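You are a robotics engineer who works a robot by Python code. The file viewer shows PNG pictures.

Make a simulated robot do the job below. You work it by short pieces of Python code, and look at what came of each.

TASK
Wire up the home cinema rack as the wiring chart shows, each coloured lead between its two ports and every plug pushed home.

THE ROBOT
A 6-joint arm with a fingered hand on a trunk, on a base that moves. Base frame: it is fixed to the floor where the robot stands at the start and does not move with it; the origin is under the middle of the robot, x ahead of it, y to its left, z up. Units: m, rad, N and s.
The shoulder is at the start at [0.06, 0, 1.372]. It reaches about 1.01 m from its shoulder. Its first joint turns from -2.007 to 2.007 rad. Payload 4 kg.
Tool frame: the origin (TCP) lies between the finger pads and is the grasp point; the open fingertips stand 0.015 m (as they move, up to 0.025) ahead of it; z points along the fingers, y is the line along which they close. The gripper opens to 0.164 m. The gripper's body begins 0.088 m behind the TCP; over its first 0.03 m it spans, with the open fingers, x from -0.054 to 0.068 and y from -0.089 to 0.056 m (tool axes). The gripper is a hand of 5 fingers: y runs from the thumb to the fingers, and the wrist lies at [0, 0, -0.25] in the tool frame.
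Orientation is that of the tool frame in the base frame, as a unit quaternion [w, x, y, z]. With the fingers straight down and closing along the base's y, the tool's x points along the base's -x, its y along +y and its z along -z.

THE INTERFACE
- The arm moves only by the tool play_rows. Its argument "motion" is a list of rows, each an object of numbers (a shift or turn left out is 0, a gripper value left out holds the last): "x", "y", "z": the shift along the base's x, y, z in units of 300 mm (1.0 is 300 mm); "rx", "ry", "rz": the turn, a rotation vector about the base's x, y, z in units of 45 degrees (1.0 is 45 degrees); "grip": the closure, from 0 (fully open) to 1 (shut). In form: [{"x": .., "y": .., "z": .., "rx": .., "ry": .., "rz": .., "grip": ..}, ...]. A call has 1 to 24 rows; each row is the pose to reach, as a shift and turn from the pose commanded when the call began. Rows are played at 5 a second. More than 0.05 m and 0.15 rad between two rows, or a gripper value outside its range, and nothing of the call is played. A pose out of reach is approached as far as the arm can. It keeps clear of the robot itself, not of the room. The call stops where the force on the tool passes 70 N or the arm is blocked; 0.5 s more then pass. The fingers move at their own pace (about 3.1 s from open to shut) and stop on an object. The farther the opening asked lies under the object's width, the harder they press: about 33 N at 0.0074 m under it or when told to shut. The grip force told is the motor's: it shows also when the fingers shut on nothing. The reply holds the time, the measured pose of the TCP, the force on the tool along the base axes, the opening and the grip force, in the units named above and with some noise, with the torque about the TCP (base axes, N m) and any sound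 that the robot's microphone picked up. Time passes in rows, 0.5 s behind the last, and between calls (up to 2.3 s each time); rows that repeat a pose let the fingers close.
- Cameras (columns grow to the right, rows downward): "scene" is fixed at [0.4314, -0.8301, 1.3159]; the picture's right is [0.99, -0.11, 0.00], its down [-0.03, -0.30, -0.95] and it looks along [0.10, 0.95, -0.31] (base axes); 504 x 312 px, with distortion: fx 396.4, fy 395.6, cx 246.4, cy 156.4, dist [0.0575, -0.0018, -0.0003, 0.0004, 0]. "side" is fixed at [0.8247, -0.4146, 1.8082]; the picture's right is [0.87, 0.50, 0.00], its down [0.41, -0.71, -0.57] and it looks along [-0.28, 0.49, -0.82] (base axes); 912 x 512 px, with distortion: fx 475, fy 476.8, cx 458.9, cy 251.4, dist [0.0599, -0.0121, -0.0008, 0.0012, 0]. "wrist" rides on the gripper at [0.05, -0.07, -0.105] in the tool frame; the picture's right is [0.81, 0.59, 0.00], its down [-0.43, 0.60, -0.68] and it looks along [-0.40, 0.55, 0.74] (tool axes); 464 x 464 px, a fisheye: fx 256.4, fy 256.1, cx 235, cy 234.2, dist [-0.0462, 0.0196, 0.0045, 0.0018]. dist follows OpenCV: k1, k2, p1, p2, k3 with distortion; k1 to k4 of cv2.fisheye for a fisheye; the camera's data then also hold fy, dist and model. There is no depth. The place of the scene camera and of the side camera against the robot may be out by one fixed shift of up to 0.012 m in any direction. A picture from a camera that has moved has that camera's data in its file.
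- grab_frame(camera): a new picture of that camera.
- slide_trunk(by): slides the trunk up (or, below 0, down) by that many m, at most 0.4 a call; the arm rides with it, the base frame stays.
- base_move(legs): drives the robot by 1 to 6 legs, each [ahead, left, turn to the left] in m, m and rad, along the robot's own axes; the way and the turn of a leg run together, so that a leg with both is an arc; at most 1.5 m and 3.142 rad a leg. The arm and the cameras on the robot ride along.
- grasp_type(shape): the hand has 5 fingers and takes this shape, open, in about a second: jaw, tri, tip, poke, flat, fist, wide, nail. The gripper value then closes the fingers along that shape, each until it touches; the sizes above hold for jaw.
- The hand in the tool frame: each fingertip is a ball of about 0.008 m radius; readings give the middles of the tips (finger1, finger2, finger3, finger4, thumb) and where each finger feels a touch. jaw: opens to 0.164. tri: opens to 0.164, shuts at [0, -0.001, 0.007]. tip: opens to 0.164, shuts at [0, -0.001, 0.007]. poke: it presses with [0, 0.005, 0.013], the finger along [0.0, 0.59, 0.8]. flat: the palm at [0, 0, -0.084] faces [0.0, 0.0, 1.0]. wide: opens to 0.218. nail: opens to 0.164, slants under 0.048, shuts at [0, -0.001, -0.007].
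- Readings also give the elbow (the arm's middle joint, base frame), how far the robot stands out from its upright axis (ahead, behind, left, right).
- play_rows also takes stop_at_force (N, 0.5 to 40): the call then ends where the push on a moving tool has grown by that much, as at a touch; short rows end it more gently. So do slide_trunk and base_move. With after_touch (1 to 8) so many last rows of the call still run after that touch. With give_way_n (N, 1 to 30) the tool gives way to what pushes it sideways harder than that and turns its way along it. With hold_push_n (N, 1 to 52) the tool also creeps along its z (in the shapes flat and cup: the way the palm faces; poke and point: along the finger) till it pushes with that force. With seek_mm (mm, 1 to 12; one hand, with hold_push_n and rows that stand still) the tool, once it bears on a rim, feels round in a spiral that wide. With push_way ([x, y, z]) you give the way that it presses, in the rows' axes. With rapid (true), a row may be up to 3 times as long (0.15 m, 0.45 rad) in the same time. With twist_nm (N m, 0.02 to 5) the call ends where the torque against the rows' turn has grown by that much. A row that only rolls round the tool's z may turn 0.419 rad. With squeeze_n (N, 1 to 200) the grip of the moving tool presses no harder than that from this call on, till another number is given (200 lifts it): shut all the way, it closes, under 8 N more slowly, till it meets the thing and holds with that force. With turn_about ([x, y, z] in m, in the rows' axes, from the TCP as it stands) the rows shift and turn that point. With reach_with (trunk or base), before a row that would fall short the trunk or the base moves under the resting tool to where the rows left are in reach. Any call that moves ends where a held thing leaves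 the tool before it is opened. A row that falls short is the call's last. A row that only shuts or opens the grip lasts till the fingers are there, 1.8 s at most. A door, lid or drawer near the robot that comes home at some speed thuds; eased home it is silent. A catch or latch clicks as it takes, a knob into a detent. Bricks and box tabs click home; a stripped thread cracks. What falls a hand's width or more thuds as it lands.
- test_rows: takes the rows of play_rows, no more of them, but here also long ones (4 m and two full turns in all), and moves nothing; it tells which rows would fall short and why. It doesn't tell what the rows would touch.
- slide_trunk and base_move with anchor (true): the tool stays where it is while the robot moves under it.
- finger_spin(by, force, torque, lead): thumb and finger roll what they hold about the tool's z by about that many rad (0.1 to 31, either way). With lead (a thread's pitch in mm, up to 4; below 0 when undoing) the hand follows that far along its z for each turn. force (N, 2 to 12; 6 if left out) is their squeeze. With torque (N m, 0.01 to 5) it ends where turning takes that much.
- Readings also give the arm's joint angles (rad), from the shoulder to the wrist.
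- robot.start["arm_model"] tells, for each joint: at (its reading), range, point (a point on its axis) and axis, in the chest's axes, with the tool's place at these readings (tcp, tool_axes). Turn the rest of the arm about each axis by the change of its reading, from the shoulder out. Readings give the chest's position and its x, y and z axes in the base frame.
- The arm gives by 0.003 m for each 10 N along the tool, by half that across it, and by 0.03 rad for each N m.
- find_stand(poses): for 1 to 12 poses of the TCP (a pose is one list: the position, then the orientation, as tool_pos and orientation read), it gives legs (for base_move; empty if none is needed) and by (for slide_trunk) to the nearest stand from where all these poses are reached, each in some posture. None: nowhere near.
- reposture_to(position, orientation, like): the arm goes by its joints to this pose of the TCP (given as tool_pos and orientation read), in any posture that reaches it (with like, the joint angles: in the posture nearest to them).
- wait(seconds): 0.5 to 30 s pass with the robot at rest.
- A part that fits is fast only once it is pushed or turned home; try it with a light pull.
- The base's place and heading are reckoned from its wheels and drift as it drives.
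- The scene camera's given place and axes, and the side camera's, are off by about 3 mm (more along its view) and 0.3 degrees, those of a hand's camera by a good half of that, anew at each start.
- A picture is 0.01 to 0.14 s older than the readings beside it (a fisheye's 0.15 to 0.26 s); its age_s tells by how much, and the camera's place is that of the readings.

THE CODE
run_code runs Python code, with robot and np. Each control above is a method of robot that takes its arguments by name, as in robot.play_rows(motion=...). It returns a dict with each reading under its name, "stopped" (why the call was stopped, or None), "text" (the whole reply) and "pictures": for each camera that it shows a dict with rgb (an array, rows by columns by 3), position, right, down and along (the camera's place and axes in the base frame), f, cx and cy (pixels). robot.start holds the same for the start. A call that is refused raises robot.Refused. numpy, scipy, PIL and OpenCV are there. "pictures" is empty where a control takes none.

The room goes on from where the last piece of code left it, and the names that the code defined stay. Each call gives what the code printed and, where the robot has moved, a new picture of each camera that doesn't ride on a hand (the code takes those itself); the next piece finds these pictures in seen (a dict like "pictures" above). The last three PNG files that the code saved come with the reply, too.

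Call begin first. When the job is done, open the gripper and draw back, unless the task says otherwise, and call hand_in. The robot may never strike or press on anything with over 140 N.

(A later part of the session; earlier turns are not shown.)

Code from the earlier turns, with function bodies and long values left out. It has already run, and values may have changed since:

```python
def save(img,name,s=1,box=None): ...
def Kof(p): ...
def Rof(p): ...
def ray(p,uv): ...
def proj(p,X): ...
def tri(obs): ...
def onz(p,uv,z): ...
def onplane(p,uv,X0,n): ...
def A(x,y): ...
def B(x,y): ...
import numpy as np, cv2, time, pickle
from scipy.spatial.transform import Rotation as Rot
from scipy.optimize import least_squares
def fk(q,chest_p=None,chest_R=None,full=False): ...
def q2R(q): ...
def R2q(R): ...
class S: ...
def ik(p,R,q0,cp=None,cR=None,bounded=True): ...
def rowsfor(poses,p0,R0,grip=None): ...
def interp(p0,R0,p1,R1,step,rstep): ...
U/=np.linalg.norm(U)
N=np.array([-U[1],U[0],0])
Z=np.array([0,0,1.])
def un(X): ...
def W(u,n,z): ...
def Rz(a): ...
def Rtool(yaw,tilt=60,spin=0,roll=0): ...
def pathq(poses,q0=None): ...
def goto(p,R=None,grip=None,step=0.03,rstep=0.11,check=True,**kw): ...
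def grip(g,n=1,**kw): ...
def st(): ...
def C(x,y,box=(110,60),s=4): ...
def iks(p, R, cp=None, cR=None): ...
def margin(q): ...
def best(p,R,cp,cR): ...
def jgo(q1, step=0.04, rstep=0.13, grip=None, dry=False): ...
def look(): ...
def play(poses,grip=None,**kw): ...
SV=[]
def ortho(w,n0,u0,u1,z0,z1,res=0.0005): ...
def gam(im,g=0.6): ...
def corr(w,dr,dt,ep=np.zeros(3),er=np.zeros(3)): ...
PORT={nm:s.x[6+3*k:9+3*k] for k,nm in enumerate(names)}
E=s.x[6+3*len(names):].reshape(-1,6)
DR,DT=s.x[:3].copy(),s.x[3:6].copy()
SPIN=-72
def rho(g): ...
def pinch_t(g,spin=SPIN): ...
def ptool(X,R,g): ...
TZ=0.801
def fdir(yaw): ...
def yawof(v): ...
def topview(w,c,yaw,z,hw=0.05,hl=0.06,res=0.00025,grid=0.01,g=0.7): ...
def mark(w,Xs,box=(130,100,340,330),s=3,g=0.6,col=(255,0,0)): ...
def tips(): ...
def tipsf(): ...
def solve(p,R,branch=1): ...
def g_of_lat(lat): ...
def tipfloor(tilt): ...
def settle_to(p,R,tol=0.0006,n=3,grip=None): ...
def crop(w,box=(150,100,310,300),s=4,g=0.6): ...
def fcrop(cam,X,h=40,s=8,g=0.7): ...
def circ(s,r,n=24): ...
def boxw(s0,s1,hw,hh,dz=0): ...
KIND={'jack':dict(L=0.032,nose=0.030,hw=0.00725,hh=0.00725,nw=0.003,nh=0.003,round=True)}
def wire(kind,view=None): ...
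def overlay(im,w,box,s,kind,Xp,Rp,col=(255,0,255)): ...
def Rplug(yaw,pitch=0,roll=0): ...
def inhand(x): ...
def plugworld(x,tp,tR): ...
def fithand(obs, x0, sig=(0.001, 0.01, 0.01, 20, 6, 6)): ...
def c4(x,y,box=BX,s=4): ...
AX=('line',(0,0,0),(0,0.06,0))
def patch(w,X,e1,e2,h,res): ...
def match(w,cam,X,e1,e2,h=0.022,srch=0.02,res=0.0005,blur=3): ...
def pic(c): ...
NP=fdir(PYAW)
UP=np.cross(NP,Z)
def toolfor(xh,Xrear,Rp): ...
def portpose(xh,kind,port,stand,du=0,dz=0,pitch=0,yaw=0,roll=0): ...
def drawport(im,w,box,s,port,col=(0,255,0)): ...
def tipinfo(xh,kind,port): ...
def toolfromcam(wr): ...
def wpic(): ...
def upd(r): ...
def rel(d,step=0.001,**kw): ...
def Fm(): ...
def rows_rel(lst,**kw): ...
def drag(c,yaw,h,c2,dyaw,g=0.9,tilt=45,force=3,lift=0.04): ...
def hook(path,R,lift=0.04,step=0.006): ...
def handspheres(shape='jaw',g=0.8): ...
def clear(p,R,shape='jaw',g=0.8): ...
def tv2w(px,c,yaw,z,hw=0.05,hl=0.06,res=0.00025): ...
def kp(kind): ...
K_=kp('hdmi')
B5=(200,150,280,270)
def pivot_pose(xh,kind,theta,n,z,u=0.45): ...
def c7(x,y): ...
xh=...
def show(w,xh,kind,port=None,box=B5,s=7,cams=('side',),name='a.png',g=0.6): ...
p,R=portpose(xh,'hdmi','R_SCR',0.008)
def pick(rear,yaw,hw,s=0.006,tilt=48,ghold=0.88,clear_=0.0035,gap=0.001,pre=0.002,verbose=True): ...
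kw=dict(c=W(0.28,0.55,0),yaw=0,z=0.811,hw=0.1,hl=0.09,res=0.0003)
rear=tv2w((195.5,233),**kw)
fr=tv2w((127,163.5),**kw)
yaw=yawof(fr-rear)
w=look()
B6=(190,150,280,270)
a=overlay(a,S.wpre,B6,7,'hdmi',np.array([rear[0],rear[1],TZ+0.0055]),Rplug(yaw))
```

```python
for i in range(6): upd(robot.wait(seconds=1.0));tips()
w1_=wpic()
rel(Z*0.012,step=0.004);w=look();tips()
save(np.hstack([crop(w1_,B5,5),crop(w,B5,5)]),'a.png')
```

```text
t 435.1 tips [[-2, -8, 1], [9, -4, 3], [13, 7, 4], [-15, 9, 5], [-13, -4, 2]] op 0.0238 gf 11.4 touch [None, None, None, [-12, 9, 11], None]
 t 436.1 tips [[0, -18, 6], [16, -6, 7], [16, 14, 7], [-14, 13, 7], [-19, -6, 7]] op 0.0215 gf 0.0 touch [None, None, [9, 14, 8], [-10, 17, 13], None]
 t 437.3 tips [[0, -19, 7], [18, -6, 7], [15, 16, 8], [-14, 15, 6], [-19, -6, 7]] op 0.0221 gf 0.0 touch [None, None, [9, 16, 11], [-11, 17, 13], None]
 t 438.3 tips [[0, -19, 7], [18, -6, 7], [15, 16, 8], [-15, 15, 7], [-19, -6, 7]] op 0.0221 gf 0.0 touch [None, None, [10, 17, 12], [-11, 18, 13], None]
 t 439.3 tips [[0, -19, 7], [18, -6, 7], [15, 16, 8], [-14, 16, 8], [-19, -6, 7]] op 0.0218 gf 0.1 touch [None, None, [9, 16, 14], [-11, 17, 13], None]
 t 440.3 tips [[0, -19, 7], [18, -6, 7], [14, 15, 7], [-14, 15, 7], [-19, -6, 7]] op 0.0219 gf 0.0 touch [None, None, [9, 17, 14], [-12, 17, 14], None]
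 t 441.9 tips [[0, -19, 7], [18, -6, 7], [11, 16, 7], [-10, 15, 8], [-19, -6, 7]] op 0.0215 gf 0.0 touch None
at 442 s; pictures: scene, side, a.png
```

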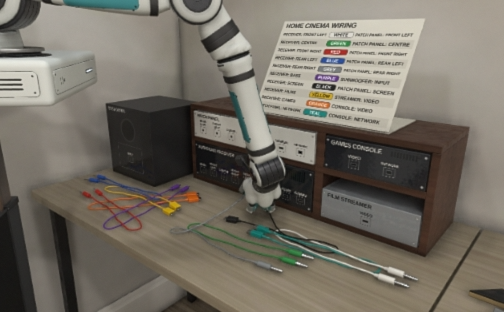

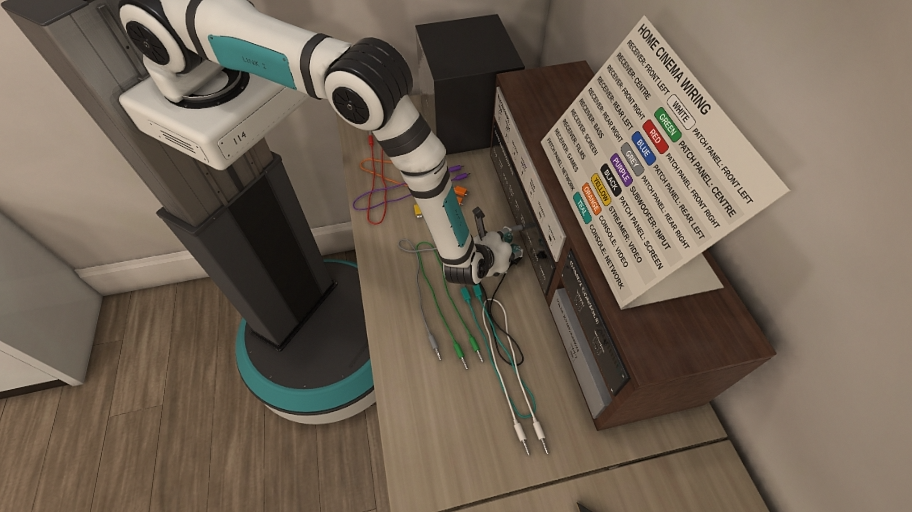

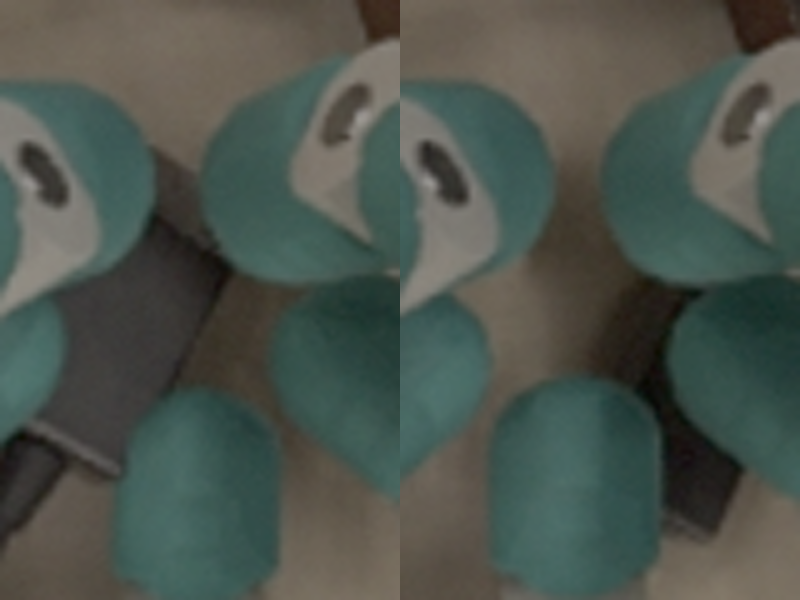

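```python
rel(Z*0.02-N*0.02,step=0.01)
goto(W(0.25,0.53,0.89),Rtool(20,45,SPIN),grip=0.3);grip(0.3,2);w=look()
save(topview(w,W(0.24,0.57,0),0,0.811,hw=0.06,hl=0.06,res=0.0002),'a.png')
```

```text
at 445 s; pictures: scene, side, a.png
```

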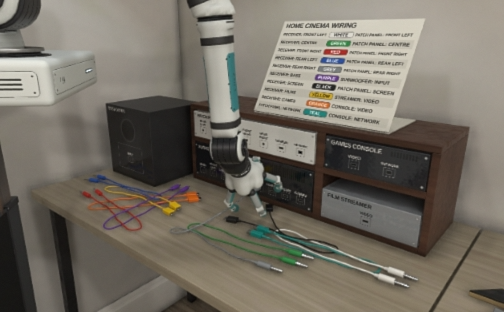

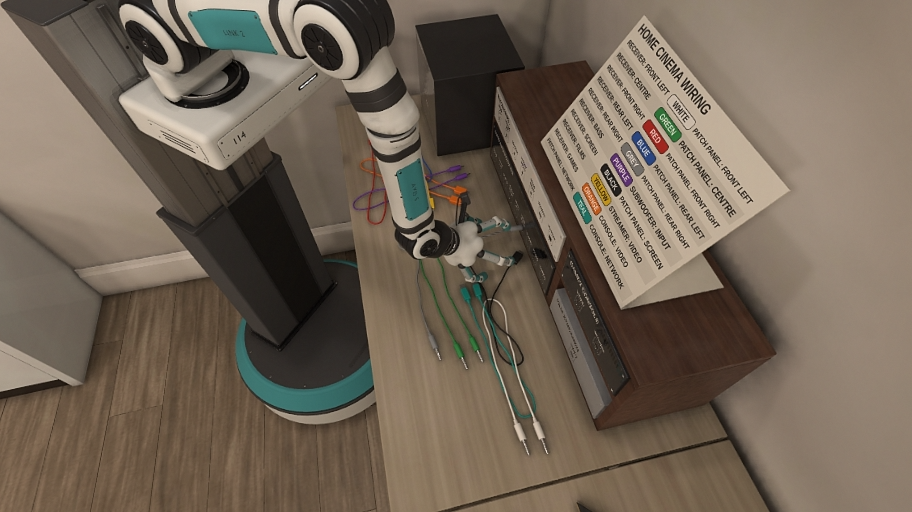

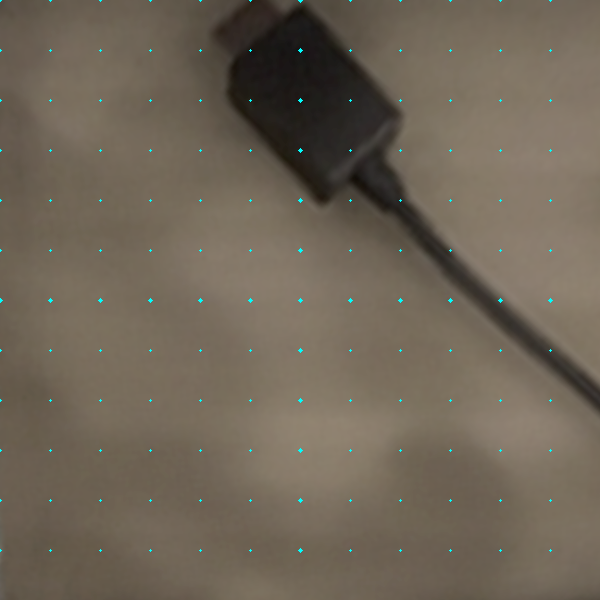

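```python
goto(W(0.28,0.5,0.93),Rtool(-10,36,-40))
upd(robot.grasp_type(shape='poke'))
R=Rtool(-22,31,-18);goto(W(0.275,0.56,0.87),R)
hook([W(0.272,0.598,0),W(0.266,0.586,0),W(0.255,0.545,0)],R)
goto(W(0.27,0.5,0.93),Rtool(0,45,-72))
upd(robot.grasp_type(shape='jaw'))
goto(W(0.23,0.54,0.885),Rtool(50,48,SPIN),grip=0.35);w=look()
TV=dict(c=W(0.23,0.555,0),yaw=0,z=0.811,hw=0.06,hl=0.06,res=0.0002)
save(topview(w,**TV),'a.png')
```

```text
STOPPED: stopped in row 16: the force on the tool changed by as much as was asked; the commanded pose now lies on the row's line, as far along as the tool got
down at [0.2715 0.5991 0.8072] [None, None, None, None, [-0.0047, -0.0014, 0.0165]]
end [-0.9939  0.1098  0.9   ]
at 467 s; pictures: scene, side, a.png
```

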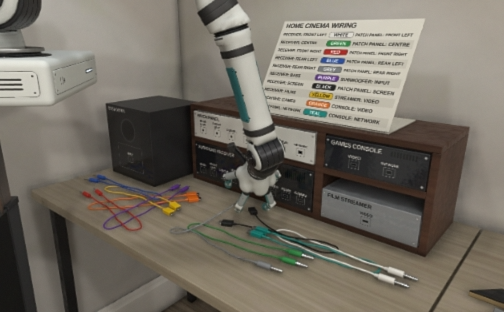

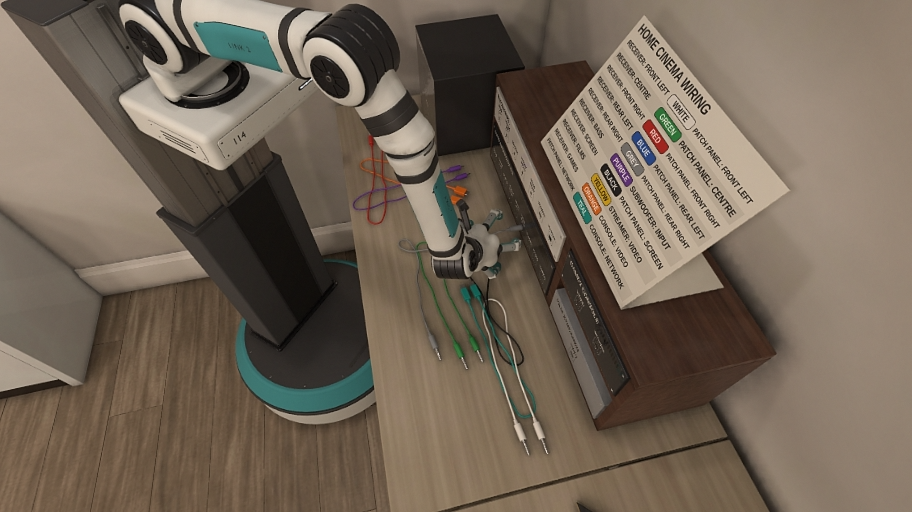

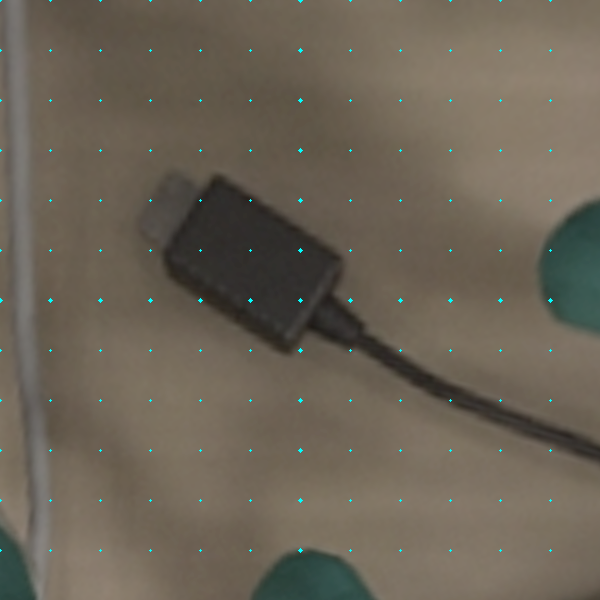

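```python
def pre_pick(rear,yaw,hw,s=0.006,tilt=48,clear_=0.0035):
    R=Rtool(yaw,tilt,SPIN);f=fdir(yaw);G=rear+f*s;G[2]=tipfloor(tilt)
    g0=g_of_lat(hw+0.008+clear_)
    c=clear(ptool(G,R,g0),R,g=g0);q=iks(ptool(G,R,g0),R)[1];print({k:float(v) for k,v in c.items()},'margin',round(margin(q),2))
    assert min(c['rack'],c['sub'],c['wall'])>0.002
    goto(ptool(G+Z*0.03,R,g0),R,grip=g0);grip(g0,2)
    goto(ptool(G+Z*0.007,R,g0),R,step=0.006)
    r=goto(ptool(G-Z*0.004,R,g0),R,step=0.001,stop_at_force=1.5,check=False)
    S.wpre=look()
    e=S.p+S.R@pinch_t(g0)-G;print('touch err',np.round(np.array([e@np.cross(f,Z),e@f,e[2]])*1000,1),r.get('touch') is not None)
    return R,g0,e
rear=tv2w((317,298),**TV);fr=tv2w((191.5,212.5),**TV);yaw=yawof(fr-rear);print(un(rear),yaw)
R,g0,e=pre_pick(rear,yaw,0.0095,s=0.005,tilt=48)
rows_rel([(Z*0.0005,g0)]*2,squeeze_n=6)
gp=g0;ws=[S.wpre]
for g in [0.70,0.735,0.77,0.80,0.83,0.87]:
    d=-R@(pinch_t(g)-pinch_t(gp))*(1 if g<0.78 else 0.5);gp=g
    rows_rel([(d,g)]*5);print(g,np.round(Fm(),1),end='');tips()
    if g in (0.77,0.87): ws.append(look())
for i in range(2): upd(robot.wait(seconds=1.0));tips()
save(np.hstack([crop(x,(190,150,280,290),5) for x in ws]),'a.png')
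```

```text
[0.2334 0.5554 0.811 ] 55.73437779349136
{'rack': 0.0228, 'sub': 0.3213, 'table': 0.0007, 'wall': 0.638} margin 0.5
STOPPED: stopped in row 11: the force on the tool changed by as much as was asked; the commanded pose now lies on the row's line, as far along as the tool got
touch err [-0.4  0.7 -1.5] True
0.7 [0.1 0.3 0.2] t 475.2 tips [[0, -33, 7], [31, -11, 7], [19, 27, 6], [-20, 26, 7], [-30, -9, 6]] op 0.0495 gf 0.1 touch [None, None, [19, 35, 12], [-19, 35, 12], None]
0.735 [0.1 0.1 0.9] t 476.4 tips [[1, -29, 6], [29, -9, 6], [18, 26, 7], [-19, 25, 7], [-28, -9, 6]] op 0.0433 gf 0.0 touch [None, None, [16, 31, 11], [-16, 31, 11], None]
0.77 [-0.1  0.4  1. ] t 477.9 tips [[0, -25, 7], [26, -8, 6], [17, 22, 7], [-18, 21, 7], [-25, -9, 6]] op 0.0377 gf 0.0 touch [None, None, [13, 25, 9], [-13, 25, 9], None]
0.8 [-0.1 -0.1  0.1] t 479.7 tips [[-1, -17, 3], [16, -5, 2], [16, 15, 5], [-17, 17, 5], [-18, -6, 4]] op 0.0352 gf 6.3 touch [None, None, [9, 16, 5], [-11, 16, 5], None]
0.83 [-0.2  0.3 -0.1] t 485.7 tips [[-1, -17, 3], [16, -5, 2], [16, 15, 4], [-17, 17, 5], [-18, -6, 4]] op 0.0348 gf 6.4 touch [None, None, [10, 16, 3], [-10, 15, 5], None]
0.87 [-0.   0.3 -0.3] t 486.9 tips [[0, -17, 2], [16, -5, 2], [16, 15, 4], [-17, 17, 5], [-18, -6, 4]] op 0.0346 gf 5.2 touch [None, None, [9, 16, 4], [-10, 16, 5], None]
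 t 488.9 tips [[0, -16, 3], [16, -5, 2], [16, 15, 4], [-17, 17, 5], [-18, -6, 4]] op 0.034 gf 6.1 touch [None, None, [9, 16, 4], [-10, 15, 6], None]
 t 490.1 tips [[0, -16, 3], [16, -5, 2], [16, 15, 4], [-17, 17, 5], [-18, -6, 4]] op 0.034 gf 6.3 touch [None, None, [9, 15, 4], [-11, 16, 5], None]
at 490 s; pictures: scene, side, a.png
```

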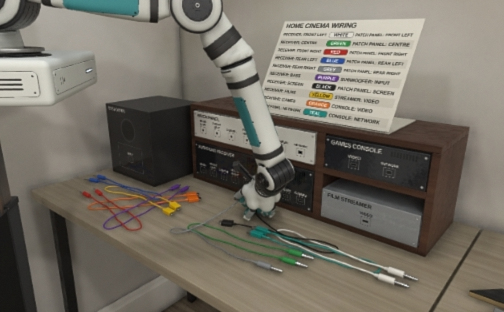

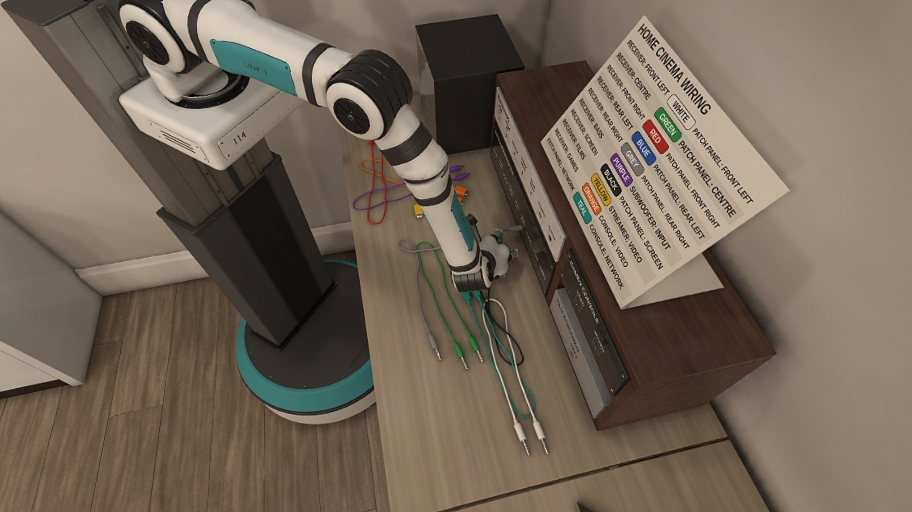

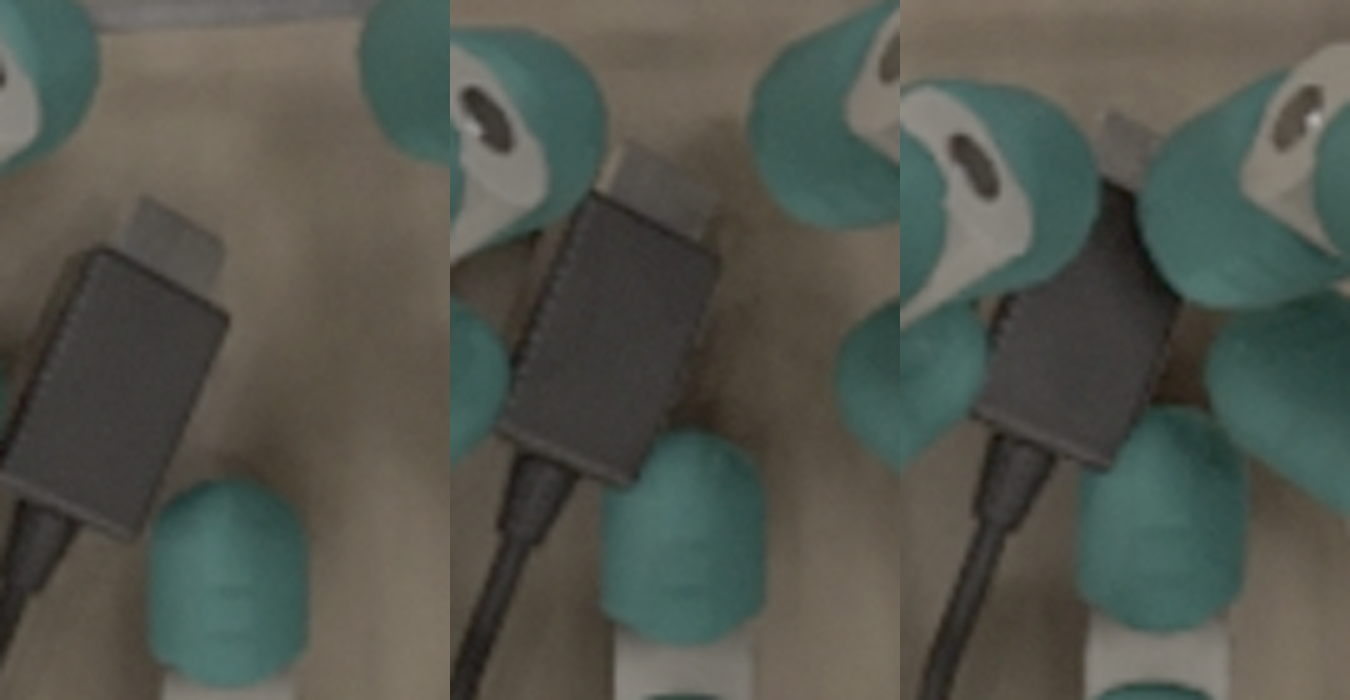

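```python
rel(Z*0.03-N*0.01,step=0.005);tips()
goto(W(0.232,0.56,0.87),Rtool(0,58,SPIN),step=0.012,rstep=0.06);w=look();tips()
B5=(195,155,275,275)
save(crop(w,B5,8,0.55),'a.png')
```

```text
t 493.9 tips [[0, -16, 3], [16, -5, 2], [16, 15, 4], [-17, 17, 5], [-18, -6, 4]] op 0.034 gf 5.8 touch [None, None, [9, 15, 4], [-10, 15, 5], None]
 t 499.0 tips [[0, -16, 3], [16, -5, 2], [16, 15, 4], [-17, 17, 5], [-18, -6, 4]] op 0.034 gf 6.6 touch [None, None, [10, 16, 4], [-10, 16, 6], None]
at 499 s; pictures: scene, side, a.png
```

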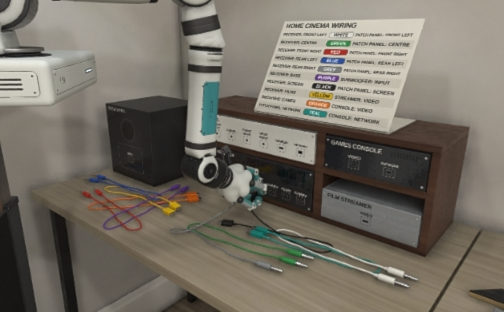

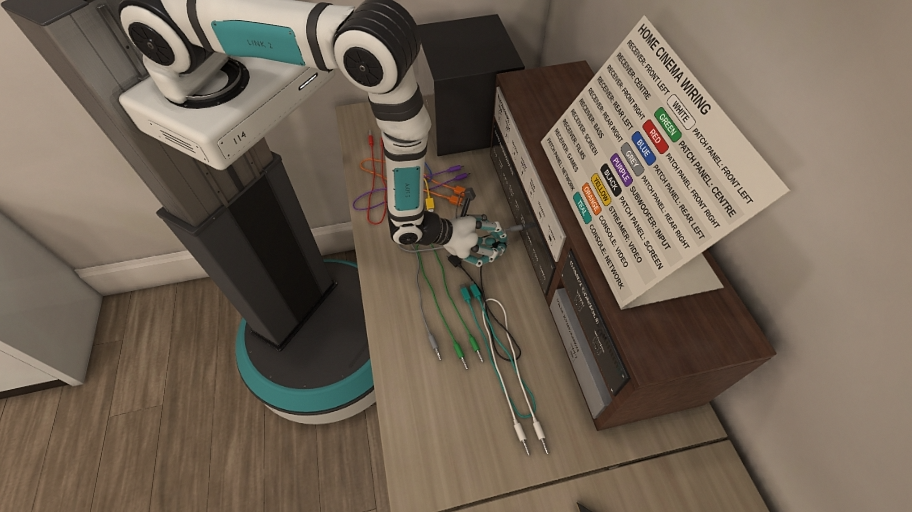

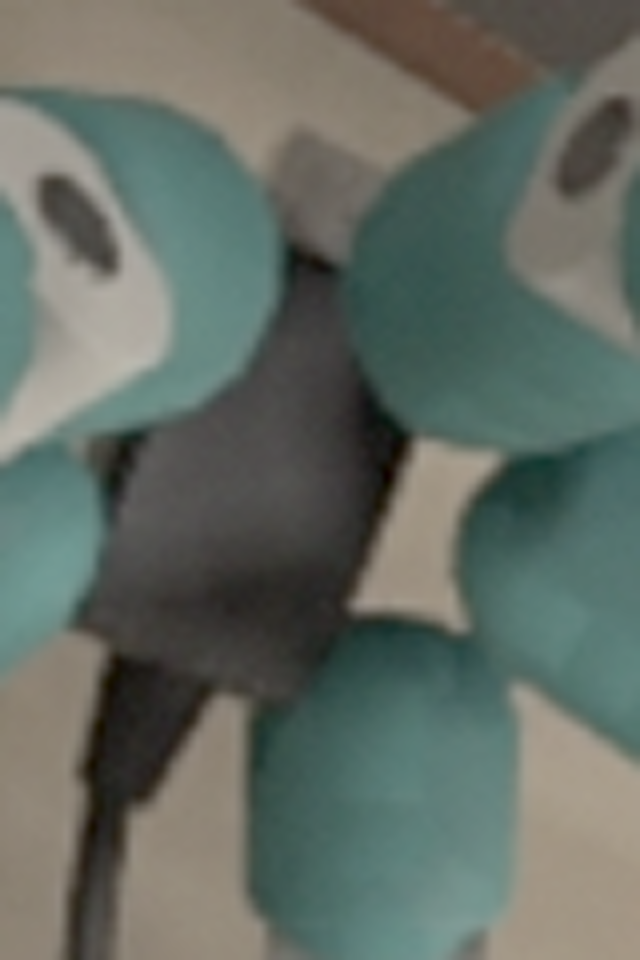

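```python
def c5(x,y): return c4(x,y,(190,150),5)
Pw=S.wpre
q_={k:onz(Pw,c5(*uv),TZ+z) for k,uv,z in [('fl',(97,249),.011),('fr',(233,320),.011),('rr',(133,537),.011),('rl',(0,472),.011),('ntl',(142,196),.0078),('ntr',(226,243),.0078),('boot',(19,587),.0055)]}
o=(q_['rr']+q_['rl'])/2;f=(q_['fl']+q_['fr'])/2-o;f/=np.linalg.norm(f);rt=np.cross(f,Z)
for k,v in q_.items(): print(k,np.round([(v-o)@rt*1000,(v-o)@f*1000],1))
def kp(kind):
    k=KIND[kind];L=k['L'];T=L+k['nose'];hw,hh,nw,nh=k['hw'],k['hh'],k['nw'],k['nh']
    return dict(nTL=(-nw,T,nh),nBL=(-nw,T,-nh),nTR=(nw,T,nh),bTL=(-hw,L,hh),bTR=(hw,L,hh),bBL=(-hw,L,-hh),rTL=(-hw,0,hh),rTR=(hw,0,hh),rBL=(-hw,0,-hh),boot=(0,-0.01,0),tip=(0,T,0),
      nfront=('line',(-nw,T,nh),(nw,T,nh)),nleft=('line',(-nw,L,nh),(-nw,T,nh)),sh=('line',(-hw,L,hh),(hw,L,hh)),
      left=('line',(-hw,0,hh),(-hw,L,hh)),right=('line',(hw,0,hh),(hw,L,hh)),
      rbot=('line',(-hw,0,-hh),(hw,0,-hh)),rtop=('line',(-hw,0,hh),(hw,0,hh)),ax=AX)
def fitk(w,kind,pts,x0,box=None,s=8,sig=(0.0006,0.01,0.01,15,4,3)):
    K=kp(kind);box=B5 if box is None else box
    return fithand([(w,K[k.rstrip('_')],c4(*v[:2],box,s),v[2] if len(v)>2 else 0.5) for k,v in pts.items()],x0,sig)
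xh=fitk(w,'hdmi',dict(nTL=(300,128),nfront=(385,172),sh=(310,258),rTL=(80,618,.8),rTR=(288,703,.8),right=(413,440),left=(133,455,.8),boot=(115,790)),[-0.0004,0.021,0.002,46,0,0])
show(w,xh,'hdmi',None,box=B5,s=7,cams=())
```

```text
fl [-9.9 29.1]
fr [ 9.9 29.7]
rr [ 9.2 -0.1]
rl [-9.2  0.1]
ntl [-6.7 38.9]
ntr [ 6.1 39.1]
boot [  0.4 -11.2]
fit [-0.2 19.4  3.3] [42.3  4.4  1.7] sd [0.4 0.6 0.8 1.8 0.7 2. ] res [-0.4 -0.  -0.6  0.5 -1.3 -0.1  2.5  1.6 -0.  -0.7 -0.8 -1.1  0.3 -0.2  0.1 -0.2  1.1  0.6]
at 499 s; pictures: a.png
```

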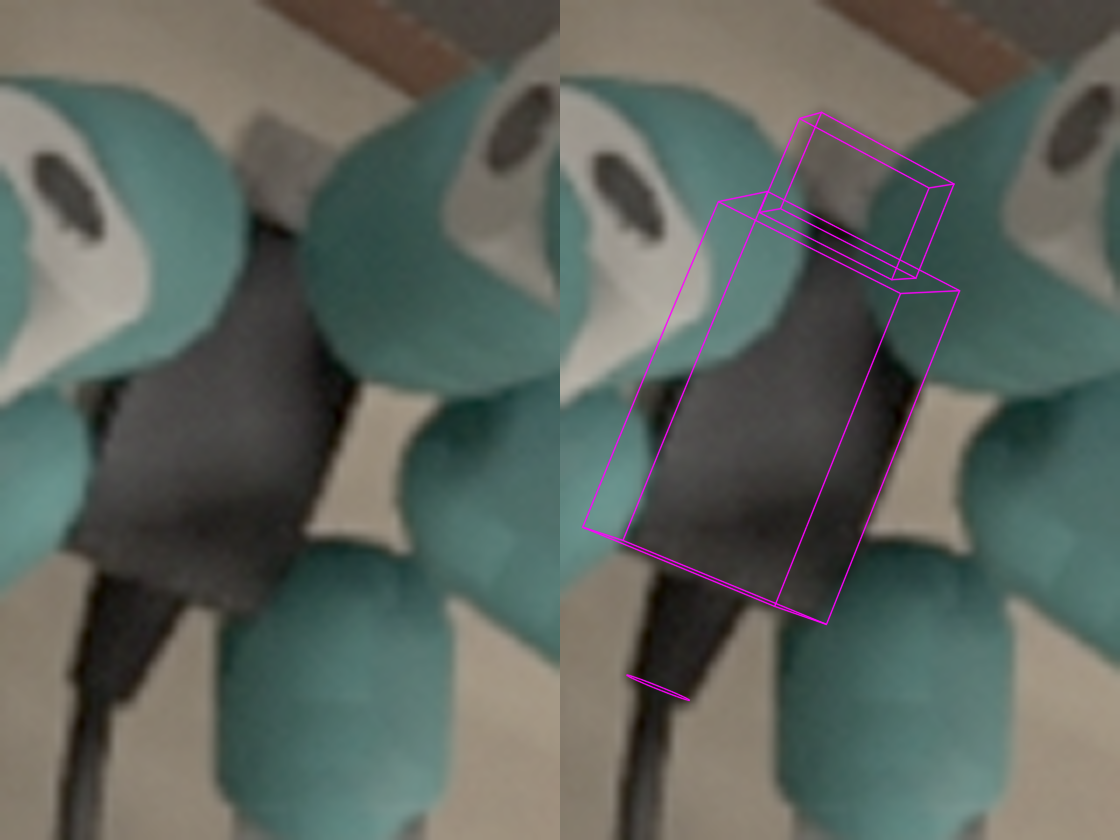

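```python
CAMS=[corr(SV[i],DR,DT,E[i,:3],E[i,3:]) for i in range(len(SV))]
RES=0.0004
def planept(u,z):
    X=W(u,0,z);return X+N*(((PORT['R_RR']-X)@NP)/(N@NP)-0.0003)
def rect(w,X,hu,hz,res=RES):
    a=np.arange(-round(hu/res),round(hu/res)+1)*res;b=-np.arange(-round(hz/res),round(hz/res)+1)*res
    aa,bb=np.meshgrid(a,b);Pp=X+aa[...,None]*UP+bb[...,None]*Z
    uv=proj(w,Pp.reshape(-1,3)).reshape(aa.shape+(2,)).astype(np.float32)
    if 'gray' not in w: w['gray']=np.log(cv2.cvtColor(w['rgb'],cv2.COLOR_RGB2GRAY).astype(np.float32)+15)
    return cv2.remap(w['gray'],uv[...,0],uv[...,1],cv2.INTER_LINEAR),uv
def hp(im): return cv2.GaussianBlur(im,(0,0),1.3)-cv2.GaussianBlur(im,(0,0),7)
def freeview(uv): # open hand, survey pictures
    x,y=uv[...,0],uv[...,1];return ((x>140)&(x<332)&(y>6)&(y<285)).all()
feats=[]
for nm,X in PORT.items():
    feats.append((nm+'_f',X,0.018,0.0135));feats.append((nm+'_l',X+Z*0.023,0.02,0.0095))
for u in np.arange(-0.07,0.1,0.03): feats.append(('Rt',planept(u,0.925),0.017,0.011));feats.append(('Pt',planept(u,1.034),0.017,0.009))
for u in np.arange(0.42,0.58,0.03): feats.append(('St',planept(u,0.888),0.017,0.010));feats.append(('Ct',planept(u,1.032),0.017,0.010))
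TEMPL=[]
for nm,X,hu,hz in feats:
    best_=None
    for i,c in enumerate(CAMS):
        im,uv=rect(c,X,hu+0.004,hz+0.004)
        if not freeview(uv[10:-10,10:-10]): continue
        a=min(np.linalg.norm(uv[-1,0]-uv[0,0])/im.shape[0],np.linalg.norm(uv[0,-1]-uv[0,0])/im.shape[1])
        if best_ is None or a>best_[0]: best_=(a,i,hp(im)[10:-10,10:-10])
    if best_ and best_[2].std()>0.03: TEMPL.append((nm,X,hu,hz,best_[2]))
print(len(TEMPL),[t[0] for t in TEMPL if '_' not in t[0]])
def loc(w,srch=0.006,verbose=True,sp=0.002,sr=0.0015,thr=0.55):
    ob=[]
    for nm,X,hu,hz,t in TEMPL:
        d=X-w['position'];D=np.linalg.norm(d)
        if D>0.36 or d@w['along']/D<0.5 or d@NP/D<0.17: continue
        uv0=proj(w,X)
        if not(5<uv0[0]<459 and 5<uv0[1]<360): continue
        k=int(round(srch/RES));im,uv=rect(w,X,(round(hu/RES)+k+10)*RES,(round(hz/RES)+k+10)*RES)
        m=cv2.matchTemplate(hp(im)[10:-10,10:-10],t,cv2.TM_CCOEFF_NORMED);_,v,_,(x,y)=cv2.minMaxLoc(m)
        if v<thr or x in(0,m.shape[1]-1) or y in(0,m.shape[0]-1): continue
        sub=lambda a,b,c:0.5*(a-c)/(a-2*b+c)
        x_=x+sub(*m[y,x-1:x+2])-(m.shape[1]-1)/2;y_=y+sub(*m[y-1:y+2,x])-(m.shape[0]-1)/2
        ob.append((nm,X,proj(w,X+UP*x_*RES-Z*y_*RES),v))
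    if len(ob)<2:
        if verbose: print('loc: too few',len(ob))
        return None
    Xs=np.array([o[1] for o in ob]);us=np.array([o[2] for o in ob])
    def f(x): return np.r_[((proj(corr(w,np.zeros(3),np.zeros(3),x[:3],x[3:]),Xs)-us)/0.3).ravel(),x[:3]/sp,x[3:]/sr]
    s=least_squares(f,np.zeros(6),loss='soft_l1',x_scale=0.001);cov=np.linalg.inv(s.jac.T@s.jac)
    if verbose: print('loc n=%d'%len(ob),'d(unz)mm',np.round(un(s.x[:3])*1000,1),'sd',np.round(np.sqrt([U@cov[:3,:3]@U,N@cov[:3,:3]@N,cov[2,2]])*1000,1),'rot',np.round(np.degrees(un(s.x[3:])),2),'med px',np.round(np.median(np.linalg.norm(s.fun[:-6].reshape(-1,2),axis=1))*0.3,2))
    o=corr(w,np.zeros(3),np.zeros(3),s.x[:3],s.x[3:]);Q=Rot.from_rotvec(s.x[3:]).as_matrix()
    o['tR']=Q@w['tR'];o['tp']=o['position']+Q@(w['tp']-w['position']);o['ob']=ob;o['dx']=s.x
    return o
for x in ws: pass
wl=loc(w);print([(o[0],round(o[3],2)) for o in wl['ob']])
PITCH=17
p,R=portpose(xh,'hdmi','R_SCR',0.02,pitch=PITCH);goto(p,R,step=0.012);wl=loc(look())
p,R=portpose(xh,'hdmi','R_SCR',0.006,pitch=PITCH);print(clear(p,R,g=0.87));goto(p,R,step=0.005);wl=loc(look());print([(o[0],round(o[3],2)) for o in wl['ob']])
def tiprel(w,xh,kind,port):
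    X,R=plugworld(xh,w['tp'],w['tR']);k=KIND[kind];e=X+R[:,1]*(k['L']+k['nose'])-PORT[port];return np.array([e@UP,e@NP,e[2]])
print(tiprel(wl,xh,'hdmi','R_SCR')*1000);tips()
show(wl,xh,'hdmi','R_SCR',box=(195,135,275,255),s=7,cams=())
```

```text
59 ['Rt', 'Pt', 'Rt', 'Pt', 'Rt', 'Pt', 'Rt', 'Pt', 'Rt', 'Rt', 'St', 'Ct', 'St', 'Ct', 'St', 'Ct', 'St', 'Ct', 'St', 'Ct', 'Ct']
loc n=12 d(unz)mm [ 0.2 -0.7  0.1] sd [0.2 0.2 0.3] rot [0.   0.03 0.01] med px 0.12
[('R_FILM_l', 0.6), ('R_FR_f', 0.93), ('R_FR_l', 0.76), ('R_RL_f', 0.84), ('R_RL_l', 0.96), ('R_RR_f', 0.55), ('R_RR_l', 0.97), ('R_SCR_f', 0.84), ('R_SCR_l', 0.95), ('St', 0.8), ('St', 0.8), ('St', 0.76)]
loc n=9 d(unz)mm [0.2 0.3 1.2] sd [0.2 0.2 0.2] rot [ 0.02  0.03 -0.03] med px 0.21
{'rack': np.float64(0.0121), 'sub': np.float64(0.2954), 'table': np.float64(0.0256), 'wall': np.float64(0.612)}
loc n=7 d(unz)mm [1.6 0.3 1.3] sd [0.2 0.2 0.3] rot [ 0.01  0.01 -0.02] med px 0.17
[('R_RL_f', 0.82), ('R_RL_l', 0.96), ('R_RR_l', 0.94), ('R_SCR_l', 0.65), ('St', 0.72), ('St', 0.73), ('St', 0.62)]
[-0.3145 -5.4154  2.7897]
 t 505.1 tips [[0, -16, 3], [16, -5, 2], [16, 15, 4], [-17, 17, 5], [-18, -6, 4]] op 0.034 gf 6.0 touch [None, None, [9, 16, 4], [-10, 16, 6], None]
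at 505 s; pictures: scene, side, a.png
```

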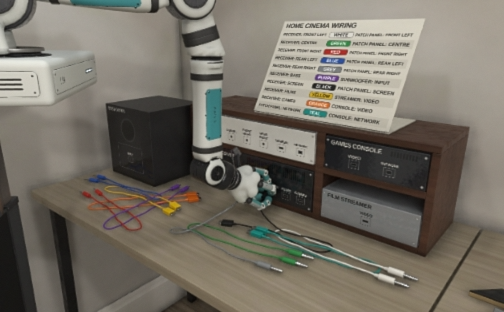

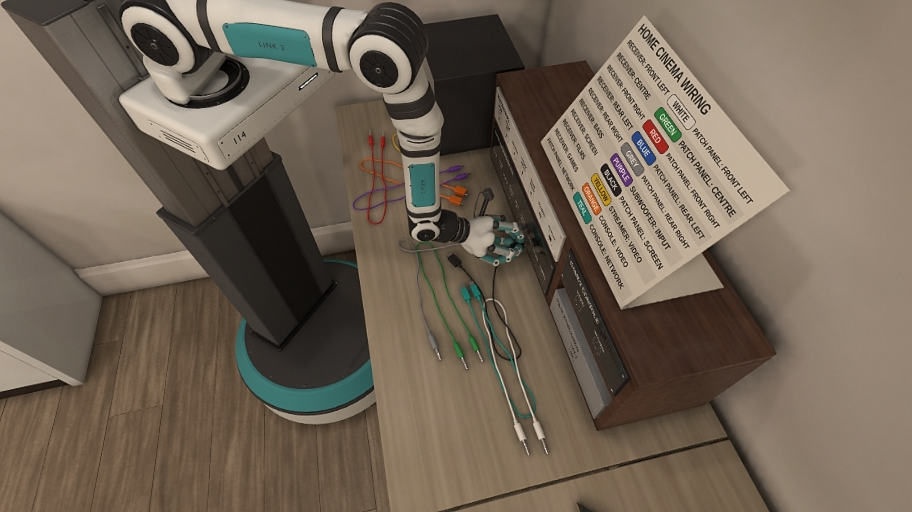

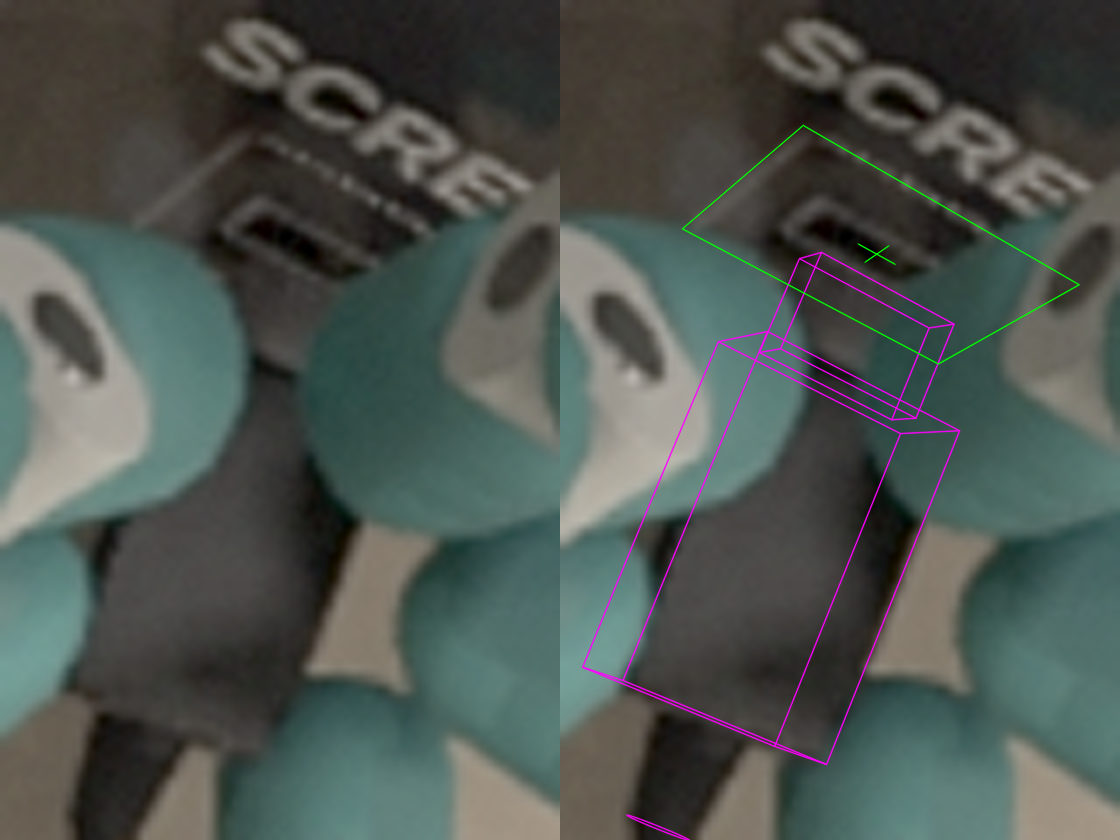

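```python
def PV(v): return UP*v[0]+NP*v[1]+Z*v[2]
def where(xh,kind,port,verbose=False):
    wl=loc(look(),verbose=verbose)
    if wl is None: wl=S.w;print('NO LOC')
    S.wl=wl;return tiprel(wl,xh,kind,port)
def servo(xh,kind,port,tgt,tol=0.0005,n=6):
    tgt=np.array(tgt)
    for i in range(n):
        e=where(xh,kind,port)-tgt
        if abs(e[0])<tol and abs(e[2])<tol and abs(e[1])<0.0015: break
        rows_rel([(-PV(e)*(0.9 if i else 1),None)]*2)
    else: e=where(xh,kind,port)-tgt
    print('servo',i,np.round((e+tgt)*1000,1))
servo(xh,'hdmi','R_SCR',(0,-0.003,-0.0003))
r=rel(PV((0,0.007,0.0007)),step=0.0007,stop_at_force=1.5)
print(np.round(where(xh,'hdmi','R_SCR',True)*1000,1),Fm());tips()
B7=(195,140,275,270)
show(S.wl,xh,'hdmi','R_SCR',box=B7,s=6,cams=())
```

```text
servo 1 [ 0.4 -3.5 -0.4]
STOPPED: stopped in row 7: the force on the tool changed by as much as was asked; the commanded pose now lies on the row's line, as far along as the tool got
loc n=7 d(unz)mm [1.2 0.3 2.1] sd [0.2 0.2 0.2] rot [ 0.01 -0.01  0.02] med px 0.18
[ 0.5 -0.6 -1.1] [ 0.1244 -0.1305  0.14  ]
 t 512.5 tips [[0, -16, 3], [16, -5, 2], [16, 15, 4], [-17, 17, 5], [-18, -6, 4]] op 0.0342 gf 5.7 touch [None, None, [9, 16, 4], [-11, 15, 6], None]
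at 513 s; pictures: scene, side, a.png
```

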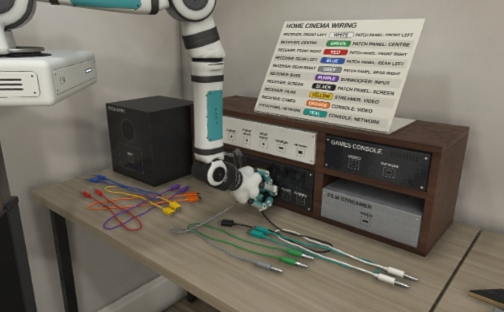

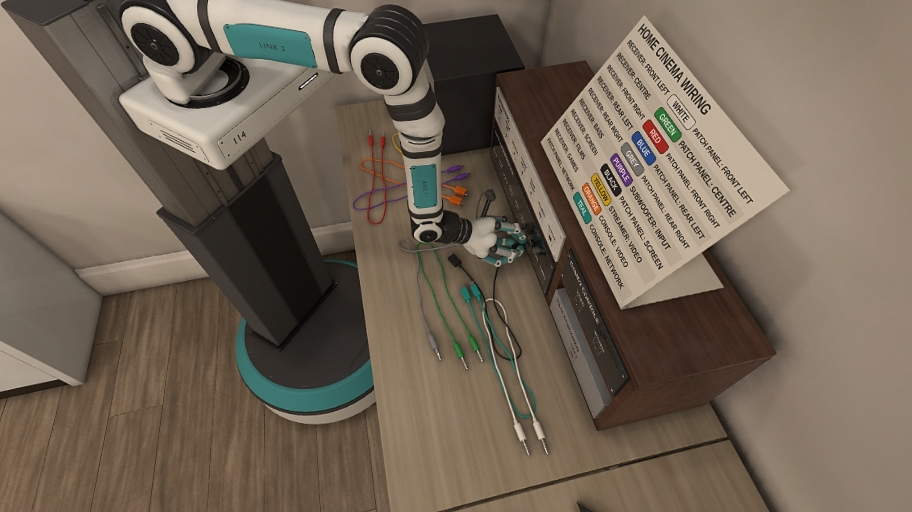

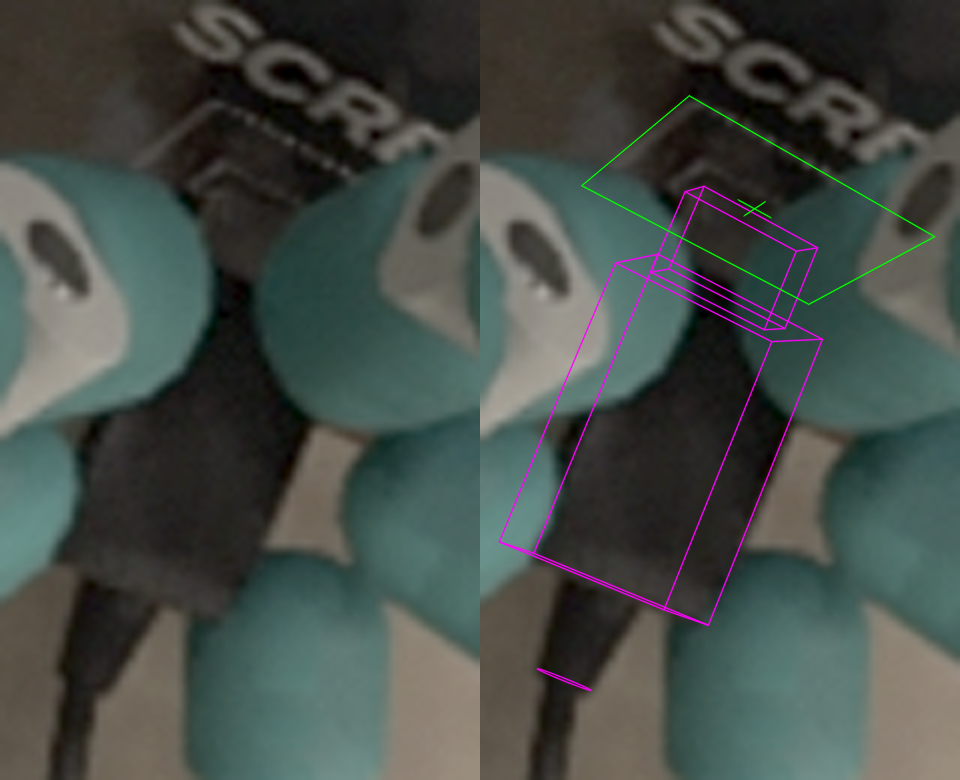

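```python
for du,dz in [(0,0.0005),(-0.0004,0.0015),(-0.0008,0.0025),(0.0004,-0.0015)]:
    rows_rel([(-NP*0.002,None)]*2)
    servo(xh,'hdmi','R_SCR',(du,-0.0025,dz),tol=0.0004)
    r=rel(PV((0,0.006,0.0005)),step=0.0007,stop_at_force=2)
    e=where(xh,'hdmi','R_SCR');print(np.round(e*1000,1),Fm())
    if e[1]>0.0004: break
tips()
show(S.wl,xh,'hdmi','R_SCR',box=B7,s=6,cams=())
```

```text
servo 3 [-0.4 -2.3  0.2]
STOPPED: stopped in row 4: the force on the tool changed by as much as was asked; the commanded pose now lies on the row's line, as far along as the tool got
[-0.8 -1.7  0.3] [ 0.7851 -1.3263 -0.3   ]
servo 1 [-0.3 -3.2  1.3]
STOPPED: stopped in row 4: the force on the tool changed by as much as was asked; the commanded pose now lies on the row's line, as far along as the tool got
[-0.5 -2.   1.9] [ 0.3844 -0.9641 -0.19  ]
servo 1 [-0.5 -2.9  2.5]
STOPPED: stopped in row 5: the force on the tool changed by as much as was asked; the commanded pose now lies on the row's line, as far along as the tool got
[-0.6 -1.7  2.5] [ 0.6175 -1.841  -0.56  ]
servo 1 [ 0.2 -2.4 -1.2]
STOPPED: stopped in row 4: the force on the tool changed by as much as was asked; the commanded pose now lies on the row's line, as far along as the tool got
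[ 1.  -1.7 -1.1] [-0.3199 -0.6186 -0.12  ]
 t 541.0 tips [[0, -15, 2], [14, -5, 1], [15, 13, 4], [-16, 15, 5], [-17, -6, 4]] op 0.0309 gf 6.0 touch [None, None, [9, 14, 4], [-11, 15, 7], None]
at 541 s; pictures: scene, side, a.png
```

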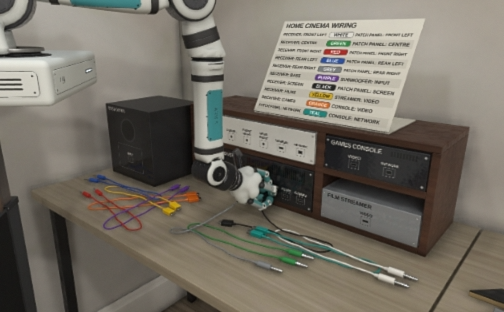

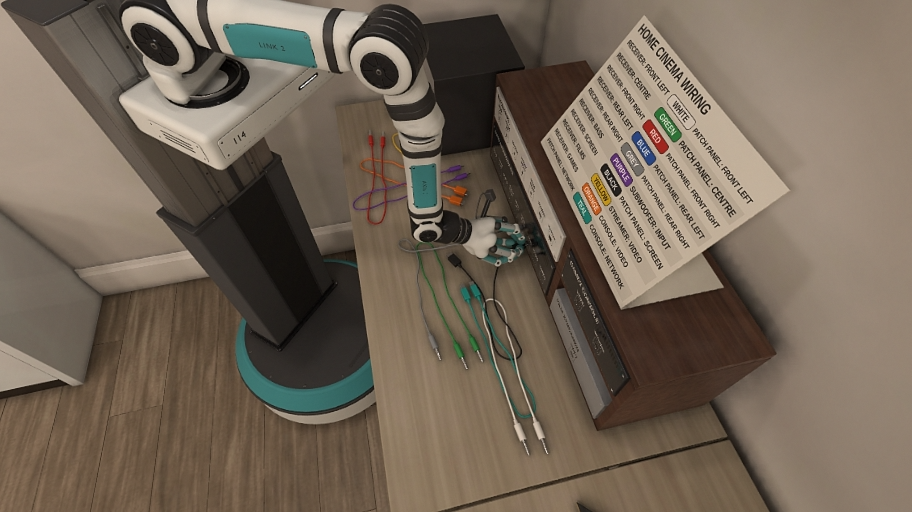

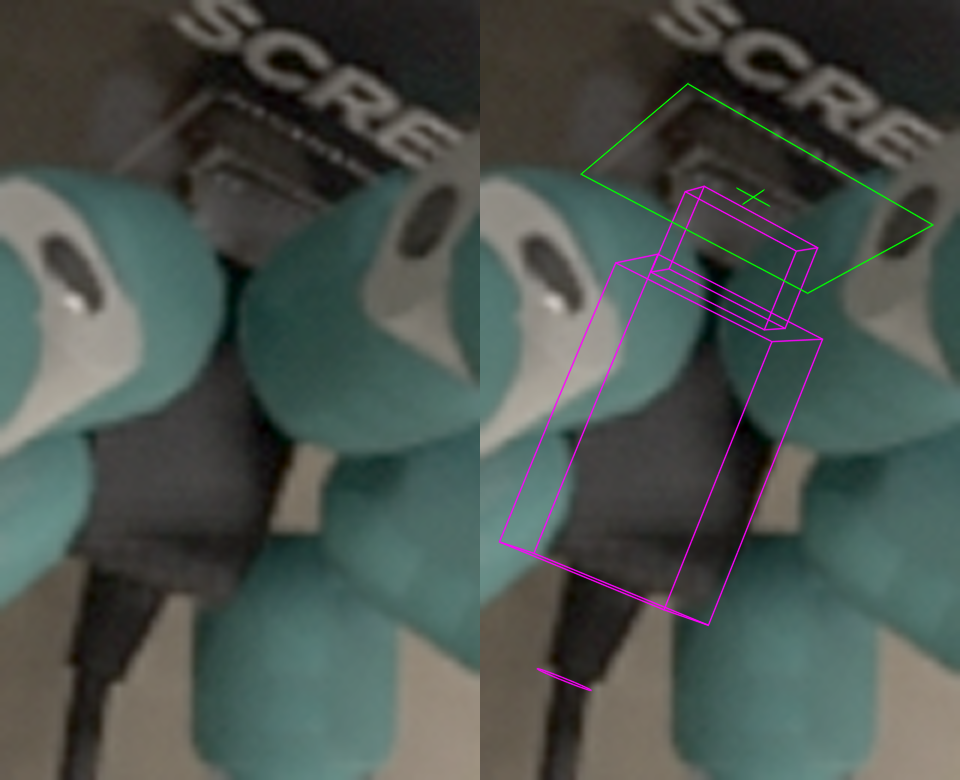

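```python
def shelf_pivot(xh,kind,newtilt=63,theta=76,u=0.45,depth=0.007):
    k=KIND[kind];lever=k['L']+k['nose']-0.0045
    a0=np.radians(theta-xh[3]);a1=np.radians(theta-newtilt)
    p,R=pivot_pose(xh,kind,theta,0.60,0.935,u);goto(p,R,step=0.015,rstep=0.06)
    p,R=pivot_pose(xh,kind,theta,0.63,0.939,u);goto(p,R,step=0.01)
    wl=loc(look());X,Rp=plugworld(xh,wl['tp'],wl['tR']);e=X+Rp@np.array([0,k['L']+k['nose'],k['nh']])
    tgt=W(u,0.648+depth,0.941)
    r=rel(tgt-e,step=0.002,stop_at_force=2)
    if r['stopped']: print('blocked at shelf');rel(-NP*0.02,step=0.005);return
    rise=0.004+lever*(np.sin(a0)-np.sin(a1));print('rise',rise)
    rel(Z*rise-NP*0.002,step=0.001);look();print(Fm());tips()
    rel(-Z*0.003-NP*0.03,step=0.004);look();tips()
rows_rel([(-NP*0.01,None),(-NP*0.02+Z*0.005,None),(-NP*0.03+Z*0.015,None),(-NP*0.04+Z*0.03,None)])
xh[1]-=0.0015
shelf_pivot(xh,'hdmi',newtilt=63,depth=0.005)
goto(W(0.44,0.57,0.9),Rtool(0,63,SPIN),step=0.012,rstep=0.06);w=look();tips()
save(crop(w,B5,8,0.55),'a.png')
```

```text
loc n=12 d(unz)mm [ 0.4  0.8 -0.3] sd [0.2 0.2 0.2] rot [-0.02  0.02 -0.02] med px 0.22
rise 0.015378258002266328
[-0.642 -3.388 -1.73 ]
 t 557.7 tips [[0, -15, 2], [14, -5, 1], [15, 14, 5], [-17, 15, 5], [-17, -6, 4]] op 0.0309 gf 5.9 touch [None, None, [10, 14, 5], [-11, 15, 6], None]
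 t 560.6 tips [[0, -15, 2], [14, -5, 1], [15, 14, 5], [-16, 15, 5], [-17, -6, 4]] op 0.0309 gf 5.8 touch [None, None, [10, 14, 5], [-11, 15, 6], None]
 t 563.3 tips [[0, -15, 2], [14, -5, 1], [15, 14, 5], [-16, 15, 5], [-17, -6, 4]] op 0.0309 gf 5.7 touch [None, None, [10, 14, 5], [-12, 15, 6], None]
at 564 s; pictures: scene, side, a.png
```

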